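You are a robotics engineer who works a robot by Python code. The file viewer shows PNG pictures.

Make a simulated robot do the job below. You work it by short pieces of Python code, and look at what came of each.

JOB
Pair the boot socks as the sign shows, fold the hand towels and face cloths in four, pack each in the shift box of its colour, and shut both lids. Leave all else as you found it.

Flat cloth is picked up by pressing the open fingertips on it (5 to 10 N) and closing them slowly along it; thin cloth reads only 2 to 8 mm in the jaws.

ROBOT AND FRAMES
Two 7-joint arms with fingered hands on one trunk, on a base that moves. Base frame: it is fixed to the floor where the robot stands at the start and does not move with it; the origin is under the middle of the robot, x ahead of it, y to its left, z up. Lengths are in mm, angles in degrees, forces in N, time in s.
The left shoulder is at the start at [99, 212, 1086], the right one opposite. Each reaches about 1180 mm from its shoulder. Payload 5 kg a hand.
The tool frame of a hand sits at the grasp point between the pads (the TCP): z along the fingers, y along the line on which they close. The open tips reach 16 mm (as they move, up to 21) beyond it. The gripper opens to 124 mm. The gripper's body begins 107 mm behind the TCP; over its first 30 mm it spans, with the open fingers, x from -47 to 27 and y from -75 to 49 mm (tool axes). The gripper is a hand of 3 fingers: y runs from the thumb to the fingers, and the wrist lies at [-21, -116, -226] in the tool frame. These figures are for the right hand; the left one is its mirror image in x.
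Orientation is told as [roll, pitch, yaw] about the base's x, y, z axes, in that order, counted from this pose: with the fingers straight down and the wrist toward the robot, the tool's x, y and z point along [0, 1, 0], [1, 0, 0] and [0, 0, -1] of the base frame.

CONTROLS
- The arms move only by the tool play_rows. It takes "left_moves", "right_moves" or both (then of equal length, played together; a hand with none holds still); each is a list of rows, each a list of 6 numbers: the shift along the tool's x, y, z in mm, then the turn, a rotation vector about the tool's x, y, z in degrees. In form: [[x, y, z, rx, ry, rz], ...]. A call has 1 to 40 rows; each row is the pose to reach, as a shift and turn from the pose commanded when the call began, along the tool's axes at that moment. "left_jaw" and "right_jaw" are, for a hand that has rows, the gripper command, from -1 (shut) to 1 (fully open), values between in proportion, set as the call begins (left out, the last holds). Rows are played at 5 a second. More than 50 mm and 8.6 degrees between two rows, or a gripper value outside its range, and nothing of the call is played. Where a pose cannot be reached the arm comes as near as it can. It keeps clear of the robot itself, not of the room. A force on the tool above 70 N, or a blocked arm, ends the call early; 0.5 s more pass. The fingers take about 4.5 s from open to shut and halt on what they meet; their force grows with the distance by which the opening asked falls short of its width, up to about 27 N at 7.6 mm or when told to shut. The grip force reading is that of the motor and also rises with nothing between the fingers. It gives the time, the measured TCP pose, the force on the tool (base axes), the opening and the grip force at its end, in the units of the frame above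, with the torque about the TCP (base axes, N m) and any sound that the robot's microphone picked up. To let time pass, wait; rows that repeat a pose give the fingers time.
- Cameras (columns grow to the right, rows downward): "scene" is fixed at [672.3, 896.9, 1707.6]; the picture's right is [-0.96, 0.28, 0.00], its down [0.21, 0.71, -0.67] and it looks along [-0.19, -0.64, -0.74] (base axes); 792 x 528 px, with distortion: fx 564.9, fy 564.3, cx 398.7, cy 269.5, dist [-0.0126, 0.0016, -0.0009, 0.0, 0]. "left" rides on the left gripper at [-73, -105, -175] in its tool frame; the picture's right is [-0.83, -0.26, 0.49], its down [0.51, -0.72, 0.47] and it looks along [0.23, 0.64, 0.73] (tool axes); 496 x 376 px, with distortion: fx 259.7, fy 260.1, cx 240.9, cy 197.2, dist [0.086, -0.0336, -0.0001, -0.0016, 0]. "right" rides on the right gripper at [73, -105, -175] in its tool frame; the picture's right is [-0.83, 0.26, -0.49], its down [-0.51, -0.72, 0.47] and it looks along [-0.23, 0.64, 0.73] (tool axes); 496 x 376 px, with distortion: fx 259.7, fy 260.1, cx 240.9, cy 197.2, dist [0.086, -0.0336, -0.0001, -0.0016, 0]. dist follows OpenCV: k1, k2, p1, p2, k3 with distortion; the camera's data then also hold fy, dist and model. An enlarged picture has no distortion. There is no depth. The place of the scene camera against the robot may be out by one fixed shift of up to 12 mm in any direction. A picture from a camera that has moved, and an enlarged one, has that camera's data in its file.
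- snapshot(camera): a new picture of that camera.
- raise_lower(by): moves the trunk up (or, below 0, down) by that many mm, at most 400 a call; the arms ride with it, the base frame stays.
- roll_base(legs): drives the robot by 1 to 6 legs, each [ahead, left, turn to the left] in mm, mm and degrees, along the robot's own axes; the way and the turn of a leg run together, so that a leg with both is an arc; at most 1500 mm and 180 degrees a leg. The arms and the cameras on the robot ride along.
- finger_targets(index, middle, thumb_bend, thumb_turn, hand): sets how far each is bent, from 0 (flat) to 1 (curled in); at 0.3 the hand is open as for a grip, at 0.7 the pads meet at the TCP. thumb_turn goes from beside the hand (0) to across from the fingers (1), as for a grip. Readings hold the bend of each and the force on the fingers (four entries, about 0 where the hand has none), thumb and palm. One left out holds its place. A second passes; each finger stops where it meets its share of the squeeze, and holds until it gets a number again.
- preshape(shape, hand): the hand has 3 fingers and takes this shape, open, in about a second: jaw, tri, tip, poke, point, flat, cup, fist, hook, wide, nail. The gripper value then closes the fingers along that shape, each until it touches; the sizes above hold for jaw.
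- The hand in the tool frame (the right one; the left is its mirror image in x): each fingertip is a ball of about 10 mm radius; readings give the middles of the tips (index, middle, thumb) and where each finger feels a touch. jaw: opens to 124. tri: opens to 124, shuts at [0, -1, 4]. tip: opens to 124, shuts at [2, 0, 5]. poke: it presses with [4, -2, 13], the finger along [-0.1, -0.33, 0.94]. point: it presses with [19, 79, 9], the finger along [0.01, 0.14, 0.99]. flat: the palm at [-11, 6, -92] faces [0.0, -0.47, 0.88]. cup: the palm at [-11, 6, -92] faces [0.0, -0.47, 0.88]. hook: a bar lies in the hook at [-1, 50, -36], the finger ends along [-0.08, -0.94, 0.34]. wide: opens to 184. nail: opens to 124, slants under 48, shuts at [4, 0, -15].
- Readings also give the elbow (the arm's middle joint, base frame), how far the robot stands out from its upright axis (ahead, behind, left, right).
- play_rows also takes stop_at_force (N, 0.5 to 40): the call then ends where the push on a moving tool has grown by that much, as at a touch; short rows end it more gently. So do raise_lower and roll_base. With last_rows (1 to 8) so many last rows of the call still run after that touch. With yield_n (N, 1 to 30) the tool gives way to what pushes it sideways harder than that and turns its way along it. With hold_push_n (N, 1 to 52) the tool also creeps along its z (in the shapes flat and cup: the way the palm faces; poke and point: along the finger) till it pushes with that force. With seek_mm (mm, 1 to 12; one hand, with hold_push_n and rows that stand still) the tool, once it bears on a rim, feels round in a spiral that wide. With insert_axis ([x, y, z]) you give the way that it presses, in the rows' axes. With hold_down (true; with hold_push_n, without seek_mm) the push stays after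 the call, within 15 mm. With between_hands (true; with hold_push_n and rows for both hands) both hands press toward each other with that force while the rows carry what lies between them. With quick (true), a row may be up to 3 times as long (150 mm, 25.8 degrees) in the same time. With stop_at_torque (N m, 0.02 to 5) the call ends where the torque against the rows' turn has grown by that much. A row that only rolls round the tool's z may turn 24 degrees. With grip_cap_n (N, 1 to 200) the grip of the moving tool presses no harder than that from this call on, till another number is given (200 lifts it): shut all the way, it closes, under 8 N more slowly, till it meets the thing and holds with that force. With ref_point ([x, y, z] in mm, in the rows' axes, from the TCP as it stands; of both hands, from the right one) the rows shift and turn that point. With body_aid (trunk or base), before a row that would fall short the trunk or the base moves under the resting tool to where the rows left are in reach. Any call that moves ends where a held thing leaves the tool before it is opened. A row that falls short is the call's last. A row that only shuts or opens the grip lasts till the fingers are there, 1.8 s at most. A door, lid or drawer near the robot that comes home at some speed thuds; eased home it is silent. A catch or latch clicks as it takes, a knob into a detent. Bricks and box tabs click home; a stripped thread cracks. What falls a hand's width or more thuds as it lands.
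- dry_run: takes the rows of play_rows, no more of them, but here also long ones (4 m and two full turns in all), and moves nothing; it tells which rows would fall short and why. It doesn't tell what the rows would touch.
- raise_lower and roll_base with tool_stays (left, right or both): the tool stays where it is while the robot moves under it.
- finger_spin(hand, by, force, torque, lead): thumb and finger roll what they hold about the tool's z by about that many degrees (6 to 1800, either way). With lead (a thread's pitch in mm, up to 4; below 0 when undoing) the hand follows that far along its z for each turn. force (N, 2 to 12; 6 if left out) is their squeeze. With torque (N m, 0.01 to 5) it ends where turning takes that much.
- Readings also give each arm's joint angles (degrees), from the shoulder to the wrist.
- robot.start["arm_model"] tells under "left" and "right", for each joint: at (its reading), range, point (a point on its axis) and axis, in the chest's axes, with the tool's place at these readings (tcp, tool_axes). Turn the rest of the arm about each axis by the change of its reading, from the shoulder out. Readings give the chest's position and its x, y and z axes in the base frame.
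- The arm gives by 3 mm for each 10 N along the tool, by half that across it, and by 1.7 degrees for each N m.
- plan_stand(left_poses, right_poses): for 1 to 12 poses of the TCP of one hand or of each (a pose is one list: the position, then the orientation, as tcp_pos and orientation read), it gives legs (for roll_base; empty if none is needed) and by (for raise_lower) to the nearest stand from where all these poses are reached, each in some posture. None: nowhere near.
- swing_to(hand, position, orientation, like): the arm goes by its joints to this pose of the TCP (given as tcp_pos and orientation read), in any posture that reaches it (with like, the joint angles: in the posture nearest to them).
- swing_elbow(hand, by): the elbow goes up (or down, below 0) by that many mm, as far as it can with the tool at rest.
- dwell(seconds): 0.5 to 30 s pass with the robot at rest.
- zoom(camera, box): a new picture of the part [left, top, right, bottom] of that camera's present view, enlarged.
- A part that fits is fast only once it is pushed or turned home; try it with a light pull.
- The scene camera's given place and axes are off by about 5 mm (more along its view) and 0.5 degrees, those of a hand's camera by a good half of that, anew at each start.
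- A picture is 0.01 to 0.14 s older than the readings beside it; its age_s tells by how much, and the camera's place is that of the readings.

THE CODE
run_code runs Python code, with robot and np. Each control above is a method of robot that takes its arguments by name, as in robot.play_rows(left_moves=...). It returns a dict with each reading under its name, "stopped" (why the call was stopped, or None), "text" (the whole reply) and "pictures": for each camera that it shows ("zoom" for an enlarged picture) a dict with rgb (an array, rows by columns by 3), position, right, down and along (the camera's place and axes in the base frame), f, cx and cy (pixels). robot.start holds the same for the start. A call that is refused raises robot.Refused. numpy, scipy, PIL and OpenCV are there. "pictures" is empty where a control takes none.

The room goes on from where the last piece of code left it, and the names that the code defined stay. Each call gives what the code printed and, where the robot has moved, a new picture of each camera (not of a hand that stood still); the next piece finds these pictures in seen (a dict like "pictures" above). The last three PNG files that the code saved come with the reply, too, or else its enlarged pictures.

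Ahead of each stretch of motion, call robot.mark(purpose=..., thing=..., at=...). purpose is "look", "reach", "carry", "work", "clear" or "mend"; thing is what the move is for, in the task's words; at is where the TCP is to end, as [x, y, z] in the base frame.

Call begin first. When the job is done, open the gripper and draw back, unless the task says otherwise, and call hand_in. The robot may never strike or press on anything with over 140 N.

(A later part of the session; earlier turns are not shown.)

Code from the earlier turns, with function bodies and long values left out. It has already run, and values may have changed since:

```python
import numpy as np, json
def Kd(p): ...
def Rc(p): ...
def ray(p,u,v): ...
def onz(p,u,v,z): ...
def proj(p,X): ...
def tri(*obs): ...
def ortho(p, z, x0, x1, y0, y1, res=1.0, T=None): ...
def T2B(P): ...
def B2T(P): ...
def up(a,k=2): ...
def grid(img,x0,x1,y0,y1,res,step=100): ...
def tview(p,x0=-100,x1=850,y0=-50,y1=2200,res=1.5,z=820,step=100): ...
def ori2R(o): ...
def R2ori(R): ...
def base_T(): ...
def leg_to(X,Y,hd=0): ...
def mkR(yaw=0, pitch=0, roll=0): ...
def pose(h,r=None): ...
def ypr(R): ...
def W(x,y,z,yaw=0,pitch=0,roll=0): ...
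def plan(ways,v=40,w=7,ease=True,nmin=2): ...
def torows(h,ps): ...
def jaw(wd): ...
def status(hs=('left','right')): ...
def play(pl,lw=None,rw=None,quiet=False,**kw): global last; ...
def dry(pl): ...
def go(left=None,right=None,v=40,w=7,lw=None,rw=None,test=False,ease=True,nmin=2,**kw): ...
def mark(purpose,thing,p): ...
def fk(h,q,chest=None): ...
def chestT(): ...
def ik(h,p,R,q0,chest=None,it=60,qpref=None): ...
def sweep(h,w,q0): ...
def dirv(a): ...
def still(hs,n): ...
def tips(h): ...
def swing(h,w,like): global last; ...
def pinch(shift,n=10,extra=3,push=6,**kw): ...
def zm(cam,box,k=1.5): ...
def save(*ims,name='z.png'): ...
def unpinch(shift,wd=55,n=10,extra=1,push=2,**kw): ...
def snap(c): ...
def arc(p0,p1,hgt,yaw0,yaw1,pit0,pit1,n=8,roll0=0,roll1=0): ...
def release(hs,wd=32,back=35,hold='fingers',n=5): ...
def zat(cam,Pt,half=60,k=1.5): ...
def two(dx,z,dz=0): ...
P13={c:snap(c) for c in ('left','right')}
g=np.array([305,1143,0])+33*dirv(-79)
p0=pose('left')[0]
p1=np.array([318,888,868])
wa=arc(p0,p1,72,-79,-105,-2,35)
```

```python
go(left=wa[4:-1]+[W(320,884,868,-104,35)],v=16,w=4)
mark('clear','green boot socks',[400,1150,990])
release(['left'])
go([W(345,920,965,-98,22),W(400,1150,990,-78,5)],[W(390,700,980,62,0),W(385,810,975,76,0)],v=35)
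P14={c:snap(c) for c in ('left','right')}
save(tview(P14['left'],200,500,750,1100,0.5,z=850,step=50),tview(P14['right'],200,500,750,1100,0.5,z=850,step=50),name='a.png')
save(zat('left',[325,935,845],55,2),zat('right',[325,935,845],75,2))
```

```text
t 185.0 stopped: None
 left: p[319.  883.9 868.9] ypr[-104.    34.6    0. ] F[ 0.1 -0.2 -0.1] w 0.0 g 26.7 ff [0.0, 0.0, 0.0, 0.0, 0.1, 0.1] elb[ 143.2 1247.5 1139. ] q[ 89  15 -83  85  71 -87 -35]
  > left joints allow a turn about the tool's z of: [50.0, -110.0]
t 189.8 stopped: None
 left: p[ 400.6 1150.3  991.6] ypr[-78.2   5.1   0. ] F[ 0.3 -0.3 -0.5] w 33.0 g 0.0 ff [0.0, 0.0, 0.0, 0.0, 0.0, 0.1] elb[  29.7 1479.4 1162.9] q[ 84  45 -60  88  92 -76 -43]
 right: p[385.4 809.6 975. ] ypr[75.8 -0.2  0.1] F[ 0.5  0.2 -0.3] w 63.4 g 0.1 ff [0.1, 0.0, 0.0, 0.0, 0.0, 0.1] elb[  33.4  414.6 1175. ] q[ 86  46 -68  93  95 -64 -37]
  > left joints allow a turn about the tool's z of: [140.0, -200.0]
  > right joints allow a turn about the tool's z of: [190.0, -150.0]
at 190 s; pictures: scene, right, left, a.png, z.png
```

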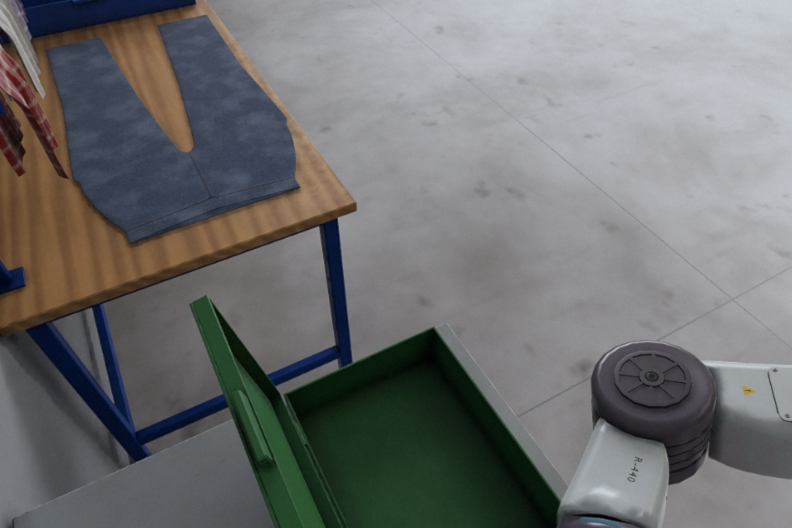

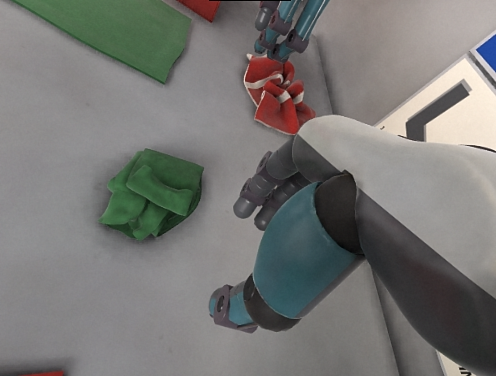

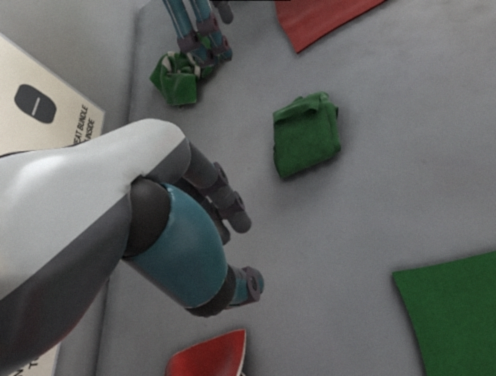

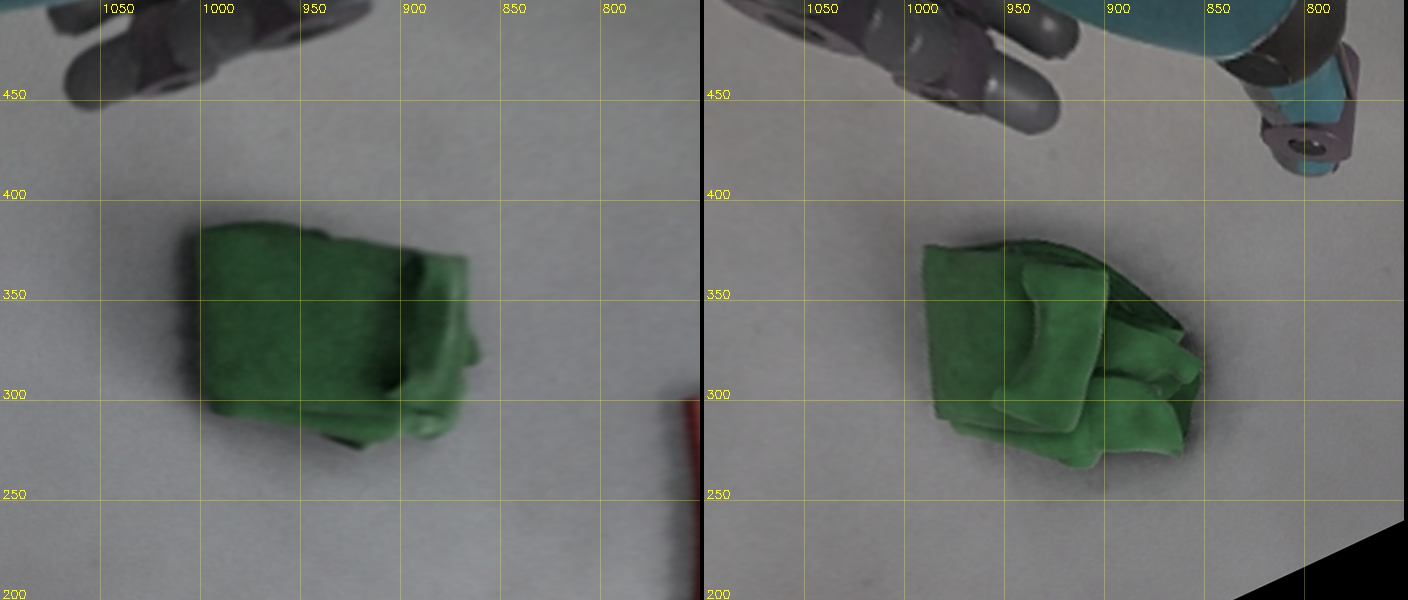

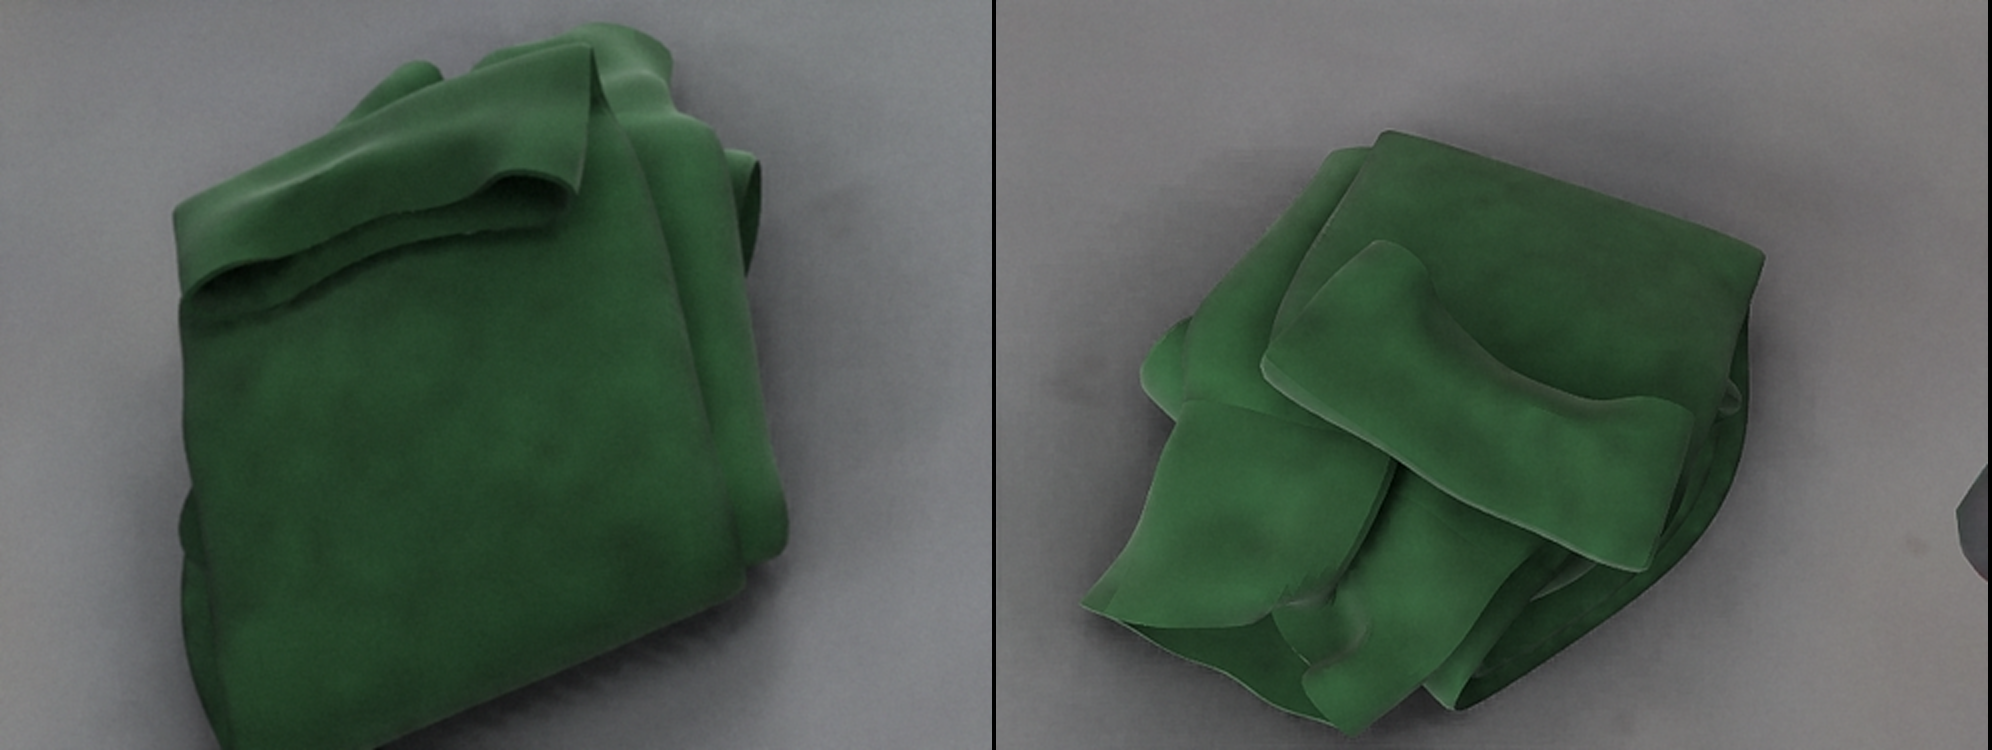

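```python
g=np.array([326,934,0])
mark('reach','green sock bundle',[*g[:2],848])
go(right=[W(340,910,925,79,-1),W(g[0]+1,g[1]-2,885,80,-1),W(*g[:2],853,80,-1)],v=25,rw=66,quiet=True)
play(still(['right'],5),hold_push_n=7)
mark('work','pinch the green sock bundle',[*g[:2],845])
pinch({'right':0},n=9,extra=4,push=7,grip_cap_n=14)
mark('carry','green sock bundle to the green box',[150,355,858])
go(right=[W(g[0],g[1]-3,890,80,-1),W(g[0]-15,g[1]-40,950,80,0)],v=14)
save(zm('right',[130,170,330,340]),zat('left',[315,900,915],70))
```

```text
t 193.8 stopped: None
 right: p[325.9 934.2 846.9] ypr[79.8 -1.  -0.1] F[-0.   0.4  3.7] w 66.3 g 0.1 ff [0.1, 0.0, 0.0, 0.0, 0.0, 0.0] elb[  48.3  469.8 1106.1] q[ 79  38 -75  96  84 -53 -31]
  > left_mean force: [0.36, -0.2, -0.37]
  > right_mean force: [-0.09, 0.18, 2.43]
  > right joints allow a turn about the tool's z of: [180.0, -150.0]
t 197.4 stopped: None
 right: p[326.  935.1 846. ] ypr[79.8 -1.1 -0.2] F[0.6 1.4 7.2] w 18.8 g 13.9 ff [0.0, 0.0, 0.0, 0.0, 0.1, 0.0] elb[  48.3  469.4 1104.9] q[ 79  38 -75  96  84 -53 -31]
  > left_mean force: [0.49, -0.19, -0.42]
  > right_mean force: [-0.15, 1.62, 6.77]
  > right joints allow a turn about the tool's z of: [180.0, -160.0]
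t 200.1 stopped: None
 right: p[311.2 893.4 947. ] ypr[80.3  0.3  0. ] F[-0.3  0.3  0. ] w 15.5 g 13.9 ff [0.0, 0.0, 0.0, 0.1, 0.1, 0.0] elb[  38.5  429.7 1154. ] q[ 84  44 -72 104  88 -61 -28]
  > right joints allow a turn about the tool's z of: [170.0, -160.0]
at 201 s; pictures: scene, right, z.png
```

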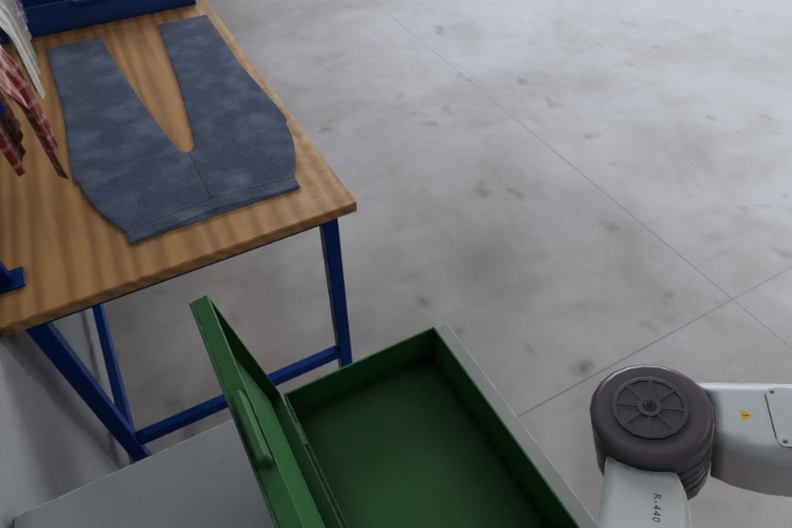

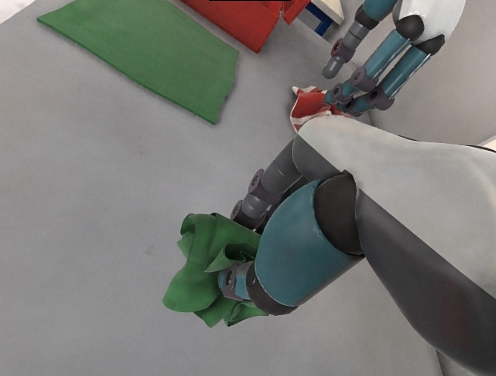

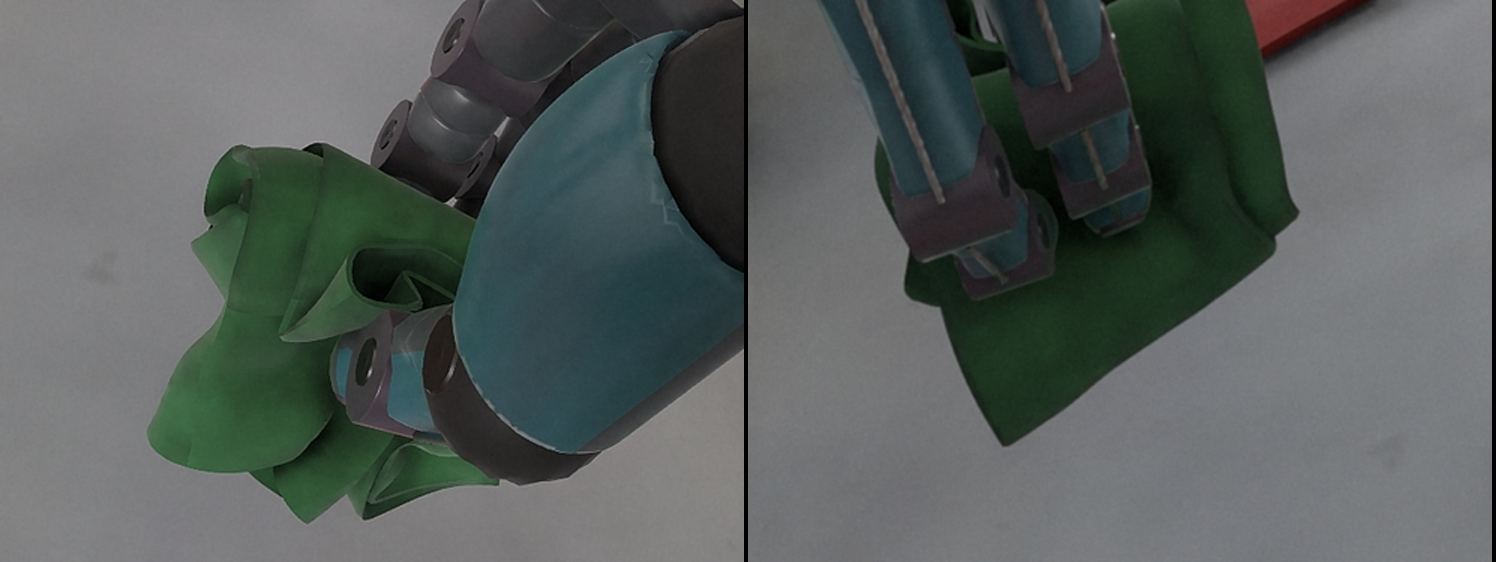

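```python
wr=[W(230,740,1010,78),W(195,520,1025,70),W(165,350,1010,68)]
r=go(right=wr+[W(150,350,860,72)],test=True)
go(right=wr,v=36)
p=snap('right')
save(tview(p,-50,450,200,800,0.8,z=915,step=50),tview(p,-50,450,200,800,0.8,z=826,step=50),name='a.png')
```

```text
dry 20 rows: every row is in reach
right fingertips at the last pose, as now bent (base frame): [[466.0, 681.0, 853.0], [491.0, 681.0, 853.0], [473.0, 643.0, 855.0]]
t 207.4 stopped: None
 right: p[ 165.8  349.9 1008.5] ypr[68.1 -0.1  0.1] F[ 0.1  0.6 -0.4] w 12.5 g 14.1 ff [0.0, 0.1, 0.0, 0.0, 0.0, 0.0] elb[-291.8  256.8 1319.9] q[ 76  94 -67  96 128 -67 -78]
  > right joints allow a turn about the tool's z of: [180.0, -120.0]
at 208 s; pictures: scene, right, a.png
```

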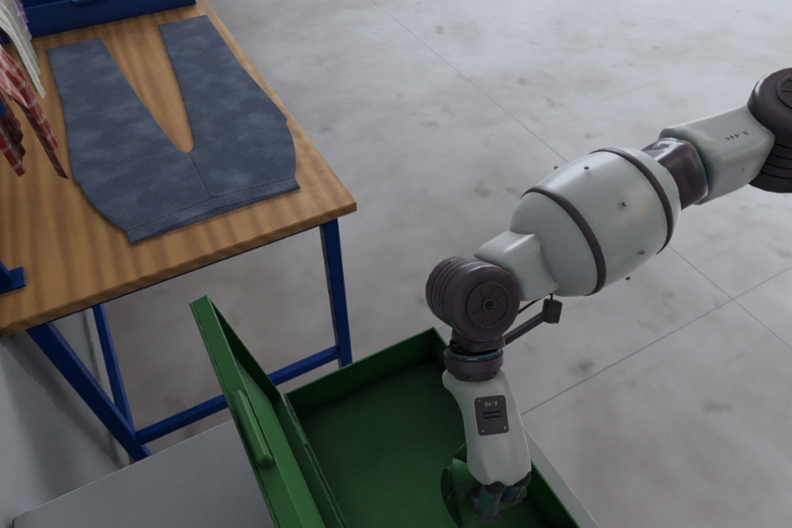

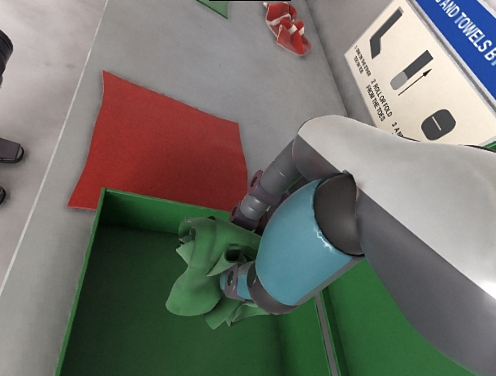

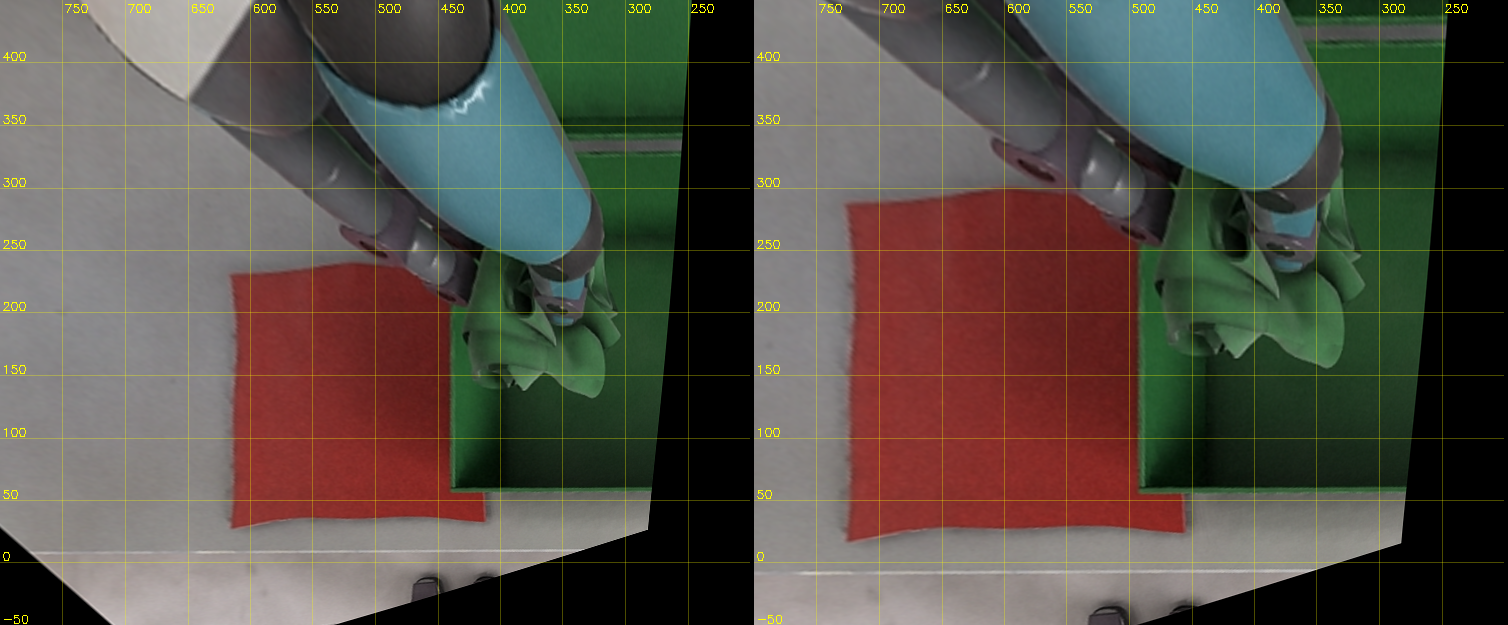

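```python
mark('carry','green sock bundle to the green box',[136,355,858])
go(right=[W(142,353,920,70),W(136,355,858,72)],v=24)
mark('clear','green sock bundle in the green box',[200,350,1010])
p0,R_=pose('right')
play({'right':[(p0,R_)]*2+[(p0+[0,0,z],R_) for z in (1,2,4,8,14,24)]},rw=46,quiet=True,grip_cap_n=200)
go(right=[W(142,352,940,70),W(205,345,1010,66)],v=30)
save(zat('right',[136,360,850],90,2))
```

```text
t 209.9 stopped: None
 right: p[136.4 355.4 858.5] ypr[71.8  0.2 -0.3] F[-0.2 -0.1  0.6] w 12.5 g 14.1 ff [0.1, 0.0, 0.0, 0.1, 0.0, 0.0] elb[-269.8  257.2 1294. ] q[ 67  91 -75  93 132 -55 -92]
  > right joints allow a turn about the tool's z of: [50.0, -120.0]
t 214.6 stopped: None
 right: p[ 205.9  344.1 1009.7] ypr[66.3 -0.2  0.5] F[ 0.   0.1 -0.3] w 45.2 g 0.0 ff [0.0, 0.1, 0.1, 0.1, 0.0, 0.1] elb[-257.3  258.6 1299.1] q[ 74  90 -61  90 126 -69 -75]
  > right joints allow a turn about the tool's z of: [210.0, -120.0]
at 215 s; pictures: scene, right, z.png
```

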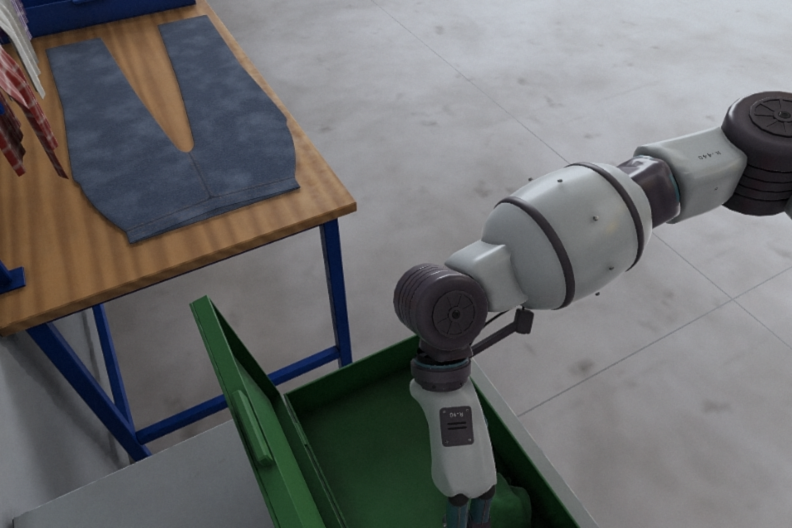

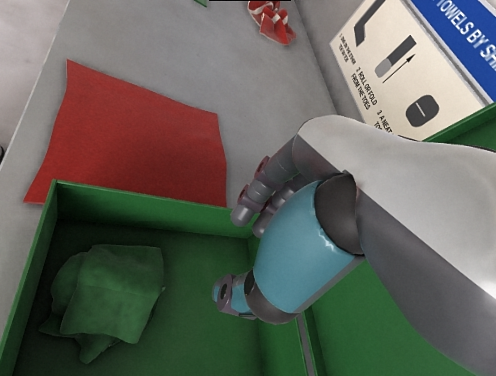

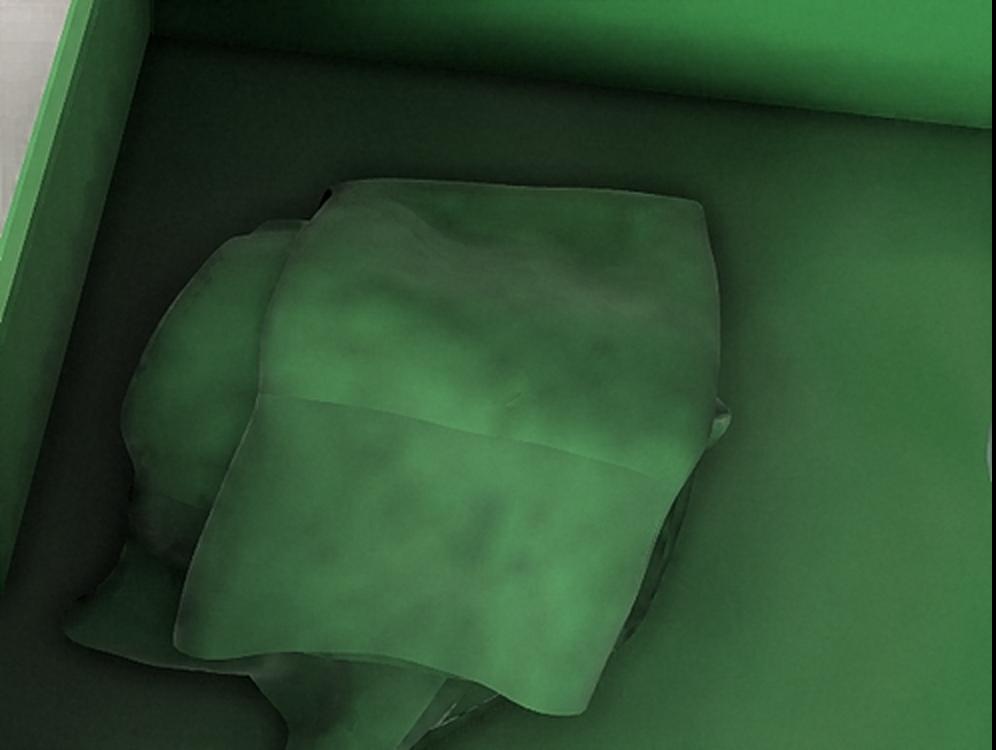

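```python
def chest_at(X,Y):
    cp,cR=chestT(); b,_=base_T(); return cp+np.array([X-b[0],Y-b[1],0]),cR
def check(h,ws,X,Y,pref=(80,45,-68,105,50,-70,30)):
    q=np.array(pref,float)
    for w in ws:
        q,e,pts=ik(h,*w,q,chest=chest_at(X,Y),qpref=pref)
        print(h,w[0],q.round().astype(int),round(e,3),'elb',pts[3].round())
for X in (-450,-520):
    print(X)
    check('left',[W(45,695,960,-15),W(45,695,838,-15),W(290,695,850,-10,25)],X,640)
    check('right',[W(45,490,960,15),W(45,490,838,15),W(290,490,850,5,25)],X,640)
```

```text
-450
left [ 45. 695. 960.] [ 69  46 -67 141  31 -92  66] 0.0 elb [-122. 1172. 1081.]
left [ 45. 695. 838.] [ 57  46 -71 134  17 -81  64] 0.0 elb [-175. 1172. 1029.]
left [290. 695. 850.] [ 81  28 -70  85  56 -84  42] 0.0 elb [ -12. 1047. 1100.]
right [ 45. 490. 960.] [ 68  62 -65 144  36 -79  62] 0.0 elb [-200.   21. 1147.]
right [ 45. 490. 838.] [ 56  60 -69 136  20 -69  63] 0.0 elb [-230.   31. 1096.]
right [290. 490. 850.] [ 79  37 -68  88  58 -82  42] 0.0 elb [ -45.  169. 1110.]
-520
left [ 45. 695. 960.] [ 72  45 -66 132  34 -86  61] 0.0 elb [-174. 1164. 1093.]
left [ 45. 695. 838.] [ 62  44 -69 126  22 -77  60] 0.0 elb [-217. 1160. 1038.]
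left [290. 695. 850.] [ 84  22 -69  71  57 -81  34] 0.0 elb [ -56. 1001. 1113.]
right [ 45. 490. 960.] [ 71  58 -64 134  39 -76  57] 0.0 elb [-242.   37. 1142.]
right [ 45. 490. 838.] [ 60  56 -68 127  26 -67  58] 0.0 elb [-269.   49. 1090.]
right [290. 490. 850.] [ 83  30 -68  74  58 -80  35] 0.0 elb [ -81.  215. 1117.]
at 215 s; pictures: none, as the robot has not moved
```

```python
Lw=[W(310,1090,985,-45),W(221,1035,965,-20)]; Rw=[W(215,580,1010,42),W(221,808,965,20)]
r=go(Lw,Rw,test=True)
mark('reach','near corners of the red face cloth',[45,700,838])
go(Lw,Rw,lw=45,rw=45,quiet=True)
last=robot.roll_base(legs=[leg_to(-500,620)]); status(); print(base_T())
P15={c:snap(c) for c in ('left','right')}
save(tview(P15['left'],-50,350,400,800,0.5,z=827,step=50),tview(P15['right'],-50,350,400,800,0.5,z=827,step=50),name='a.png')
```

```text
dry 14 rows: every row is in reach
left fingertips at the last pose, as now bent (base frame): [[420.0, 1340.0, 960.0], [423.0, 1364.0, 960.0], [368.0, 1355.0, 961.0]]
right fingertips at the last pose, as now bent (base frame): [[468.0, 1154.0, 960.0], [481.0, 1135.0, 961.0], [416.0, 1112.0, 961.0]]
t 221.3 stopped: None
 left: p[ 70.6 696.7 964.9] ypr[-20.1  -0.2   0.3] F[ 0.1 -0.2 -0.1] w 44.6 g 0.2 ff [0.0, 0.0, 0.1, 0.0, 0.0, 0.1] elb[-180.2 1164.3 1104. ] q[ 70  49 -63 132  38 -81  53]
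 right: p[ 71.8 470.  965.9] ypr[19.8 -0.2  0. ] F[-0.5  0.  -0.1] w 45.9 g 0.1 ff [0.0, 0.1, 0.0, 0.0, 0.0, 0.0] elb[-210.3    7.5 1162. ] q[ 76  59 -69 133  42 -72  54]
(array([-501.4,  609.4]), 0.05000000000000071)
at 221 s; pictures: scene, right, left, a.png
```

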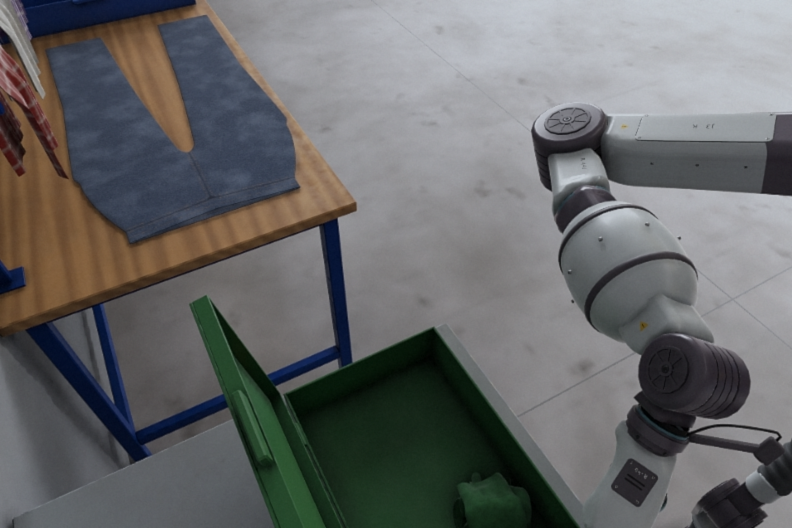

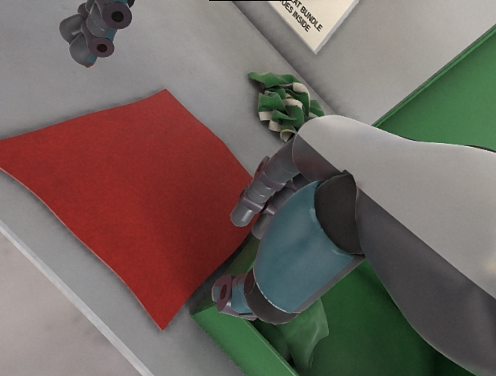

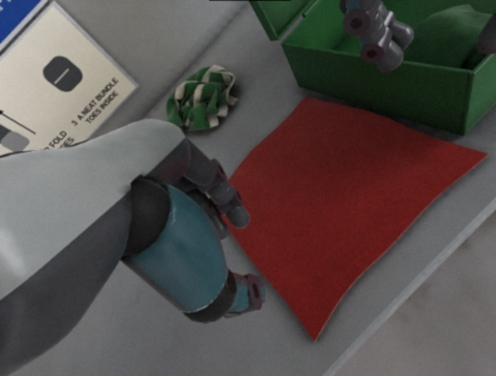

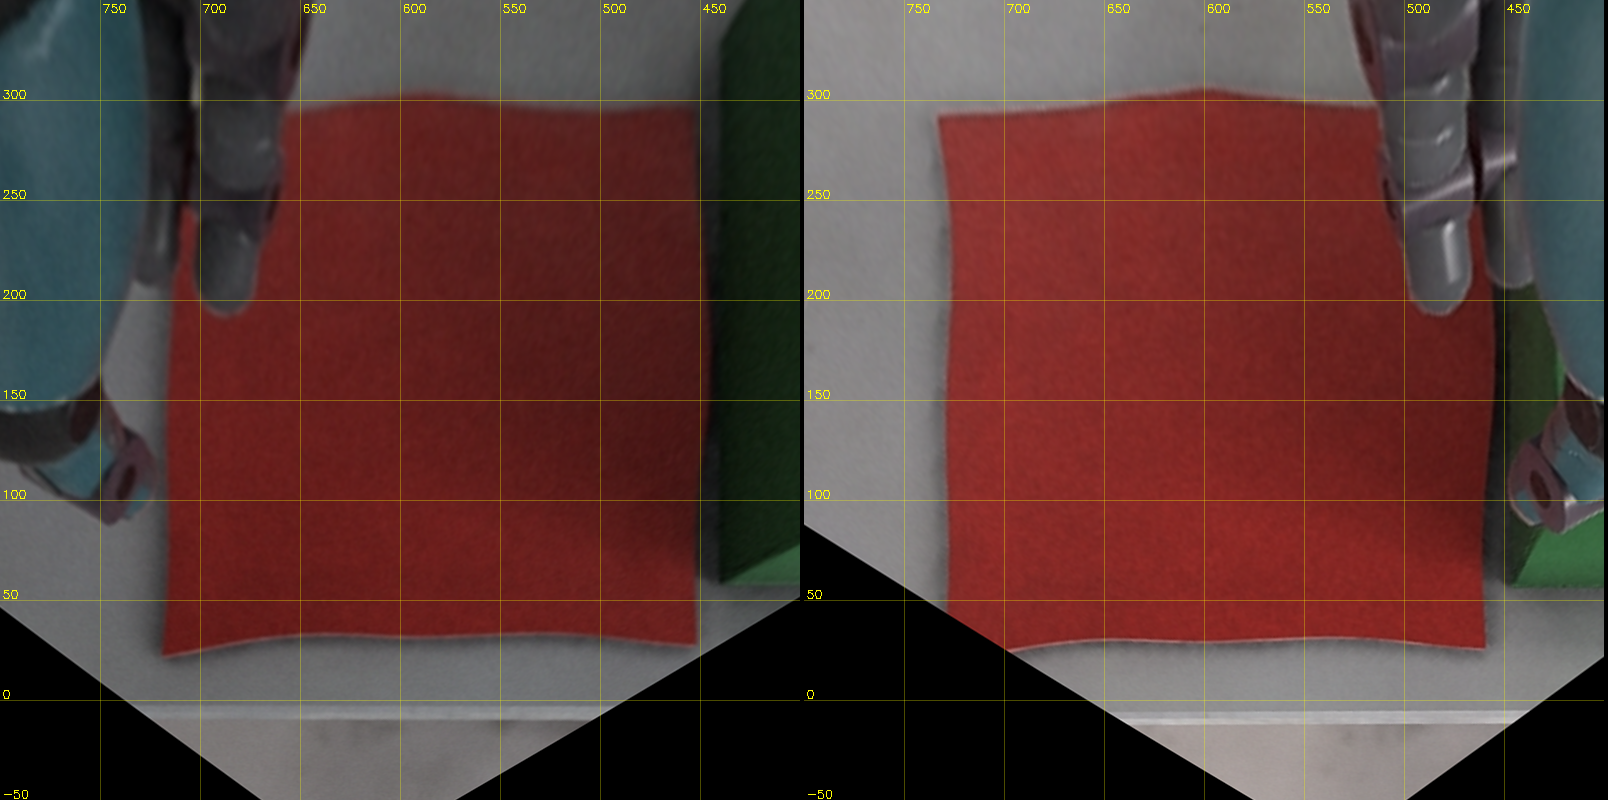

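```python
gl=np.array([29,699,0])+32.5*dirv(-14); gr=np.array([30,484,0])+32.5*dirv(14)
go([W(gl[0],gl[1]+2,885,-15,-1),W(*gl[:2],841,-14,-1.5)],[W(gr[0],gr[1],885,15,-1),W(*gr[:2],843,14,-1.5)],v=25,quiet=True)
play(still(['left','right'],5),hold_push_n=7)
mark('work','pinch the near corners of the red face cloth',[*gl[:2],838])
pinch({'left':20,'right':20},n=8,extra=3,push=7)
a,b=pose('left')[0],pose('right')[0]
la=arc(a,[246,a[1]+2,850],75,-14,-8,-1.5,22); ra=arc(b,[246,b[1],852],75,14,8,-1.5,22)
mark('work','fold the red face cloth in half',la[-1][0])
go(la[:2],ra[:2],v=16,w=4)
save(zm('left',[160,170,360,340]),zm('right',[130,170,330,340]))
```

```text
t 224.6 stopped: None
 left: p[ 60.5 692.1 837.6] ypr[-14.3  -1.3  -0.3] F[0.3 0.2 8.6] w 42.9 g 0.1 ff [0.0, 0.1, 0.1, 0.1, 0.1, 0.1] elb[-219.7 1152.5 1044.9] q[ 59  47 -68 127  21 -74  60]
 right: p[ 61.7 492.8 839.1] ypr[13.9 -1.6 -0.2] F[-0.7 -0.   7.8] w 44.9 g 0.1 ff [0.0, 0.1, 0.1, 0.0, 0.0, 0.0] elb[-220.4   35.2 1091.1] q[ 65  54 -74 128  22 -69  64]
  > left_mean force: [0.39, 0.19, 5.61]
  > right_mean force: [-0.13, -0.33, 5.49]
  > left joints allow a turn about the tool's z of: [240.0, -50.0]
  > right joints allow a turn about the tool's z of: [60.0, -240.0]
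t 227.3 stopped: None
 left: p[ 80.  687.1 837.4] ypr[-13.9  -1.3  -0.2] F[-0.6  2.   6.2] w 0.0 g 26.8 ff [0.0, 0.0, 0.0, 0.0, 0.0, 0.0] elb[-209.4 1143.  1042. ] q[ 60  46 -67 125  22 -74  60]
 right: p[ 81.2 498.4 839.8] ypr[14.1 -1.6 -0.3] F[-1.2 -0.4  6.6] w 0.0 g 27.5 ff [0.1, 0.0, 0.0, 0.0, 0.0, 0.0] elb[-210.5   44.3 1088. ] q[ 66  52 -74 126  23 -69  63]
  > left_mean force: [-1.13, 0.23, 7.07]
  > right_mean force: [-0.42, 0.33, 6.75]
  > left joints allow a turn about the tool's z of: [240.0, -50.0]
  > right joints allow a turn about the tool's z of: [60.0, -240.0]
t 228.9 stopped: None
 left: p[110.  686.7 890.8] ypr[-12.8   3.9   0.3] F[ 0.1 -0.1 -0.1] w 0.0 g 26.4 ff [0.0, 0.1, 0.1, 0.0, 0.1, 0.0] elb[-169.3 1126.  1062.1] q[ 67  43 -64 122  33 -82  56]
 right: p[110.8 497.3 892. ] ypr[12.3  4.6  0.1] F[-0.4  0.5 -0.4] w 0.0 g 27.6 ff [0.1, 0.0, 0.0, 0.0, 0.1, 0.1] elb[-174.5   58.1 1109.9] q[ 72  50 -70 123  37 -76  58]
  > left joints allow a turn about the tool's z of: [230.0, -100.0]
  > right joints allow a turn about the tool's z of: [110.0, -230.0]
at 229 s; pictures: scene, right, left, z.png
```

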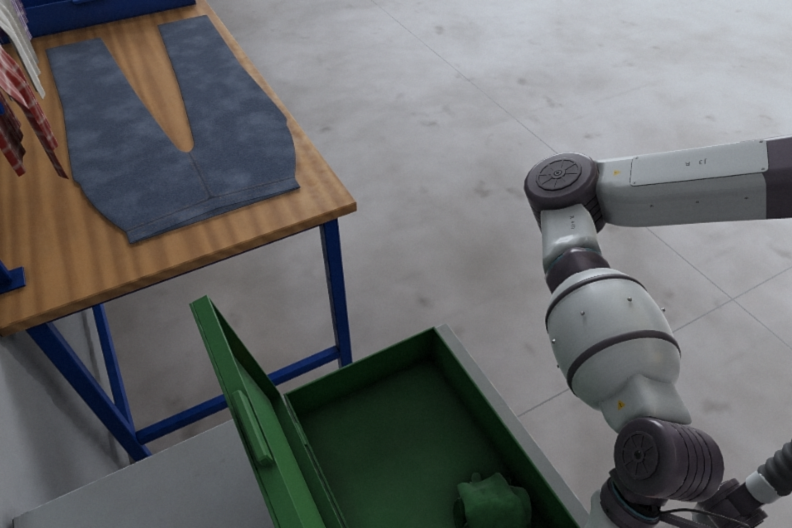

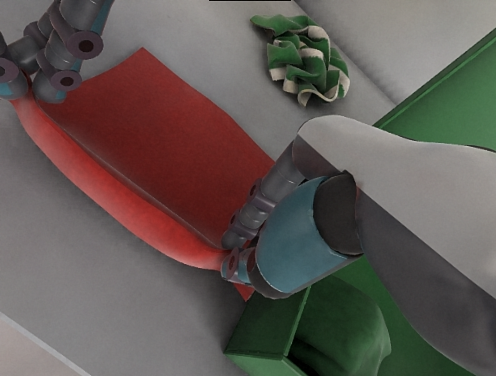

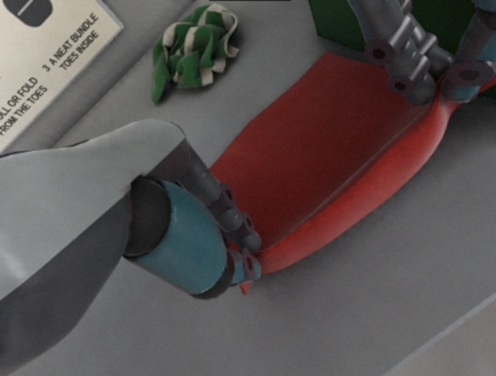

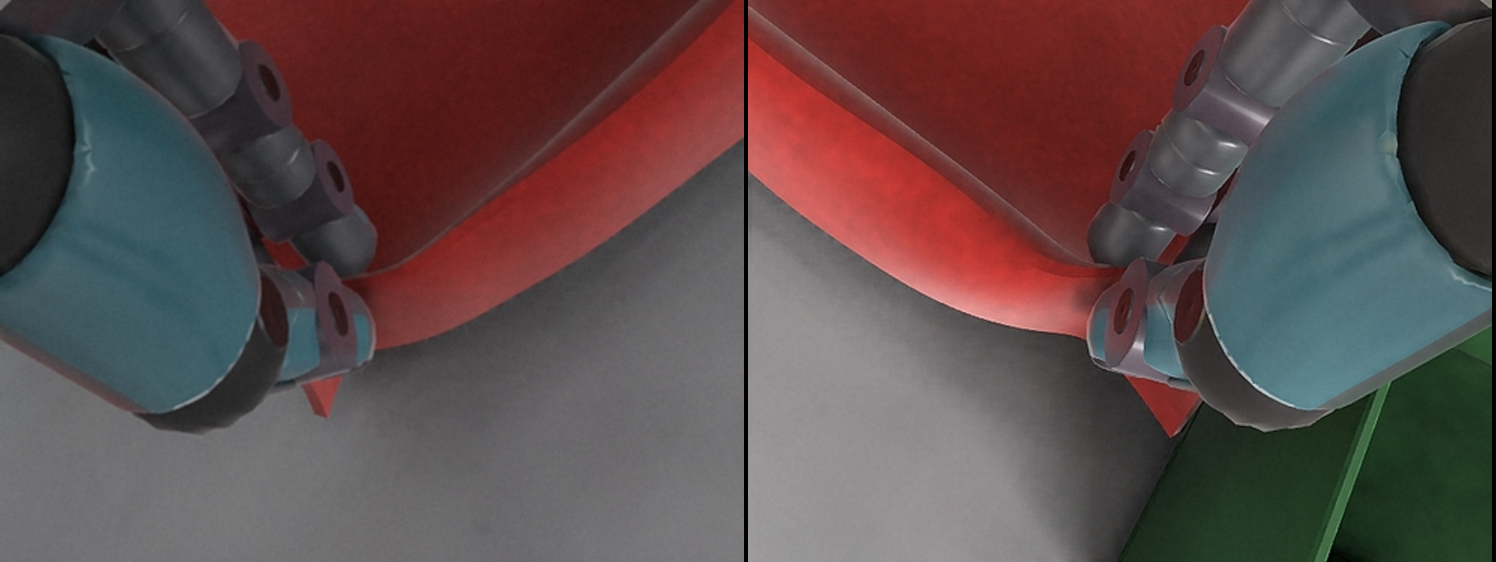

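```python
go(la[2:],ra[2:],v=16,w=4)
P16={c:snap(c) for c in ('left','right')}
save(tview(P16['left'],50,350,400,800,0.5,z=830,step=50),tview(P16['right'],50,350,400,800,0.5,z=830,step=50),name='a.png')
```

```text
t 232.2 stopped: None
 left: p[245.1 690.1 848.8] ypr[-8.1 22.2 -0.2] F[ 0.6 -0.2  0.8] w 0.0 g 27.0 ff [0.1, 0.1, 0.1, 0.0, 0.1, 0.1] elb[ -83.8 1030.5 1074.9] q[ 76  29 -63  88  50 -85  42]
 right: p[246.  499.6 850.9] ypr[ 8.3 21.7  0.1] F[-0.5  0.6 -0.5] w 0.0 g 26.4 ff [0.1, 0.0, 0.0, 0.0, 0.1, 0.1] elb[ -83.4  156.6 1109.1] q[ 80  34 -70  89  55 -80  43]
  > left joints allow a turn about the tool's z of: [130.0, -130.0]
  > right joints allow a turn about the tool's z of: [140.0, -130.0]
at 232 s; pictures: scene, right, left, a.png
```

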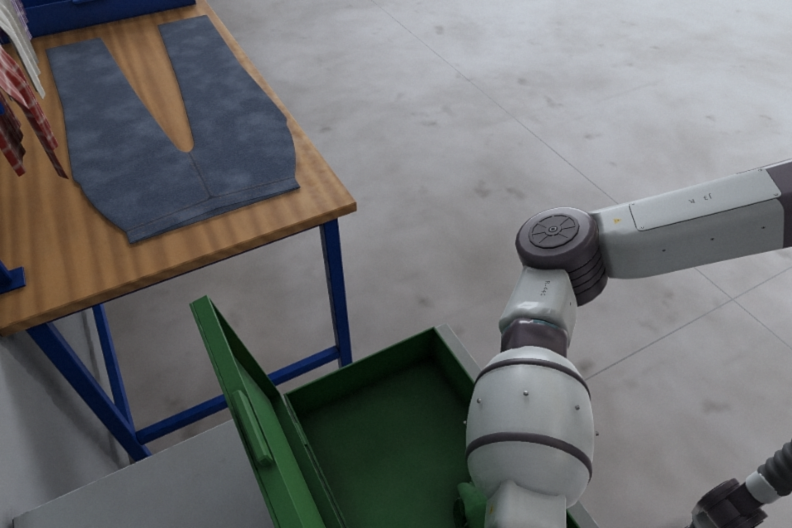

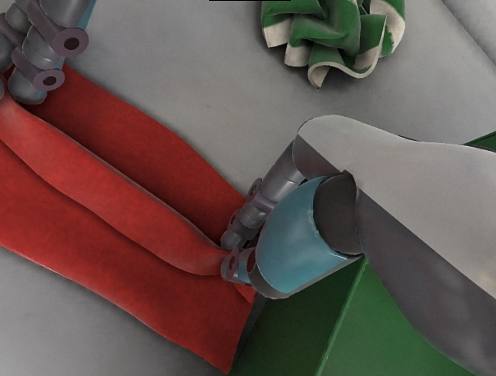

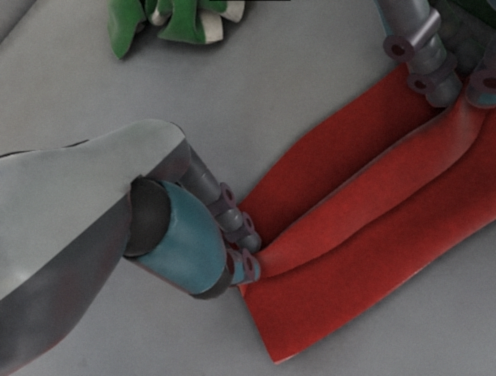

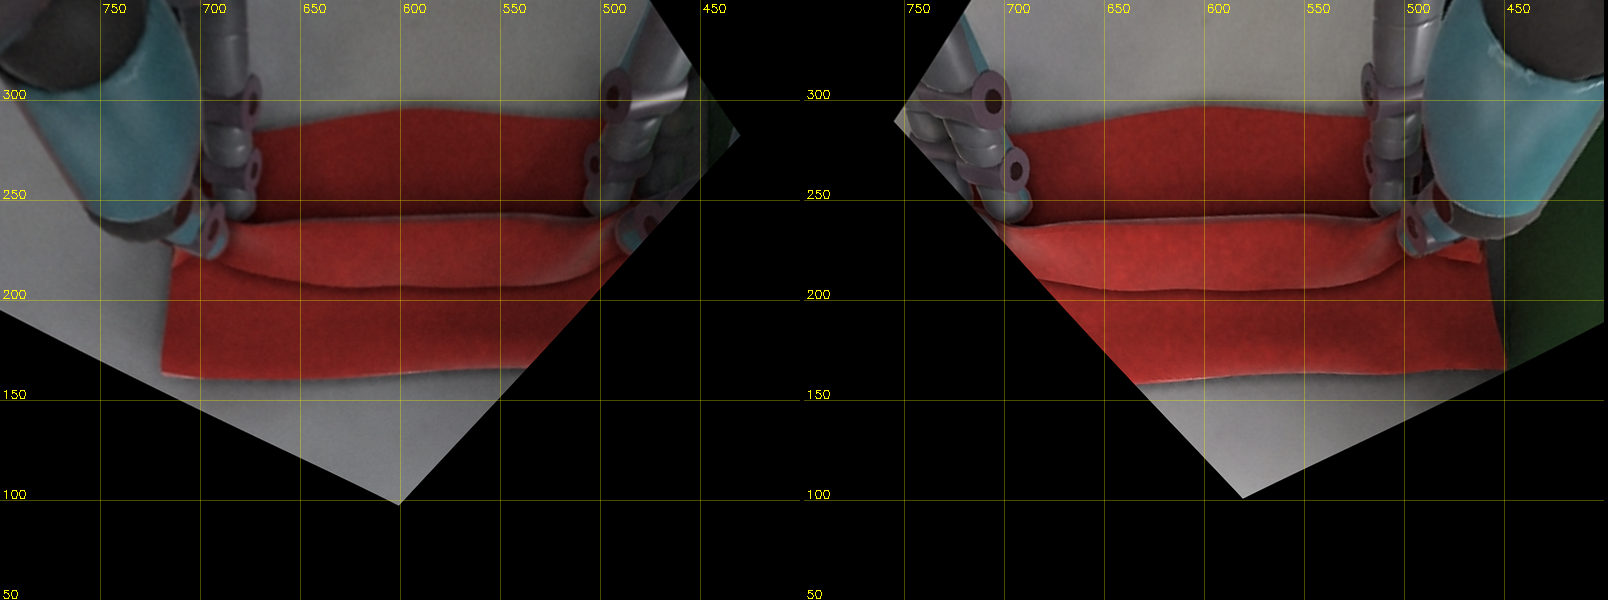

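```python
a,b=pose('left')[0],pose('right')[0]
go([W(a[0]+12,a[1]+2,856,-8,22)],[W(b[0]+12,b[1]-2,858,8,22)],v=6,quiet=True)
mark('clear','red face cloth',[250,700,940])
pl={}
for h in ('left','right'):
    p,R=pose(h); pl[h]=[(p+[0,0,z],R) for z in (0,1,3,6,10,16,26,40,52,58)]
play(pl,lw=55,rw=55)
P16={c:snap(c) for c in ('left','right')}
save(tview(P16['left'],50,350,400,800,0.5,z=833,step=50),tview(P16['right'],50,350,400,800,0.5,z=833,step=50),name='a.png')
```

```text
t 236.7 stopped: None
 left: p[256.8 691.8 913.6] ypr[-8.1 22.1 -0.1] F[0.3 0.2 0.1] w 55.1 g 0.0 ff [0.1, 0.1, 0.1, 0.0, 0.0, 0.0] elb[ -67.1 1031.7 1103. ] q[ 80  30 -62  89  53 -89  41]
 right: p[258.1 496.9 916.2] ypr[ 7.8 22.2  0. ] F[ 0.1 -0.  -0.2] w 54.5 g 0.0 ff [0.0, 0.0, 0.0, 0.0, 0.0, 0.0] elb[ -69.   155.6 1138. ] q[ 84  34 -68  90  59 -85  42]
  > left joints allow a turn about the tool's z of: [120.0, -130.0]
  > right joints allow a turn about the tool's z of: [140.0, -120.0]
at 237 s; pictures: scene, right, left, a.png
```

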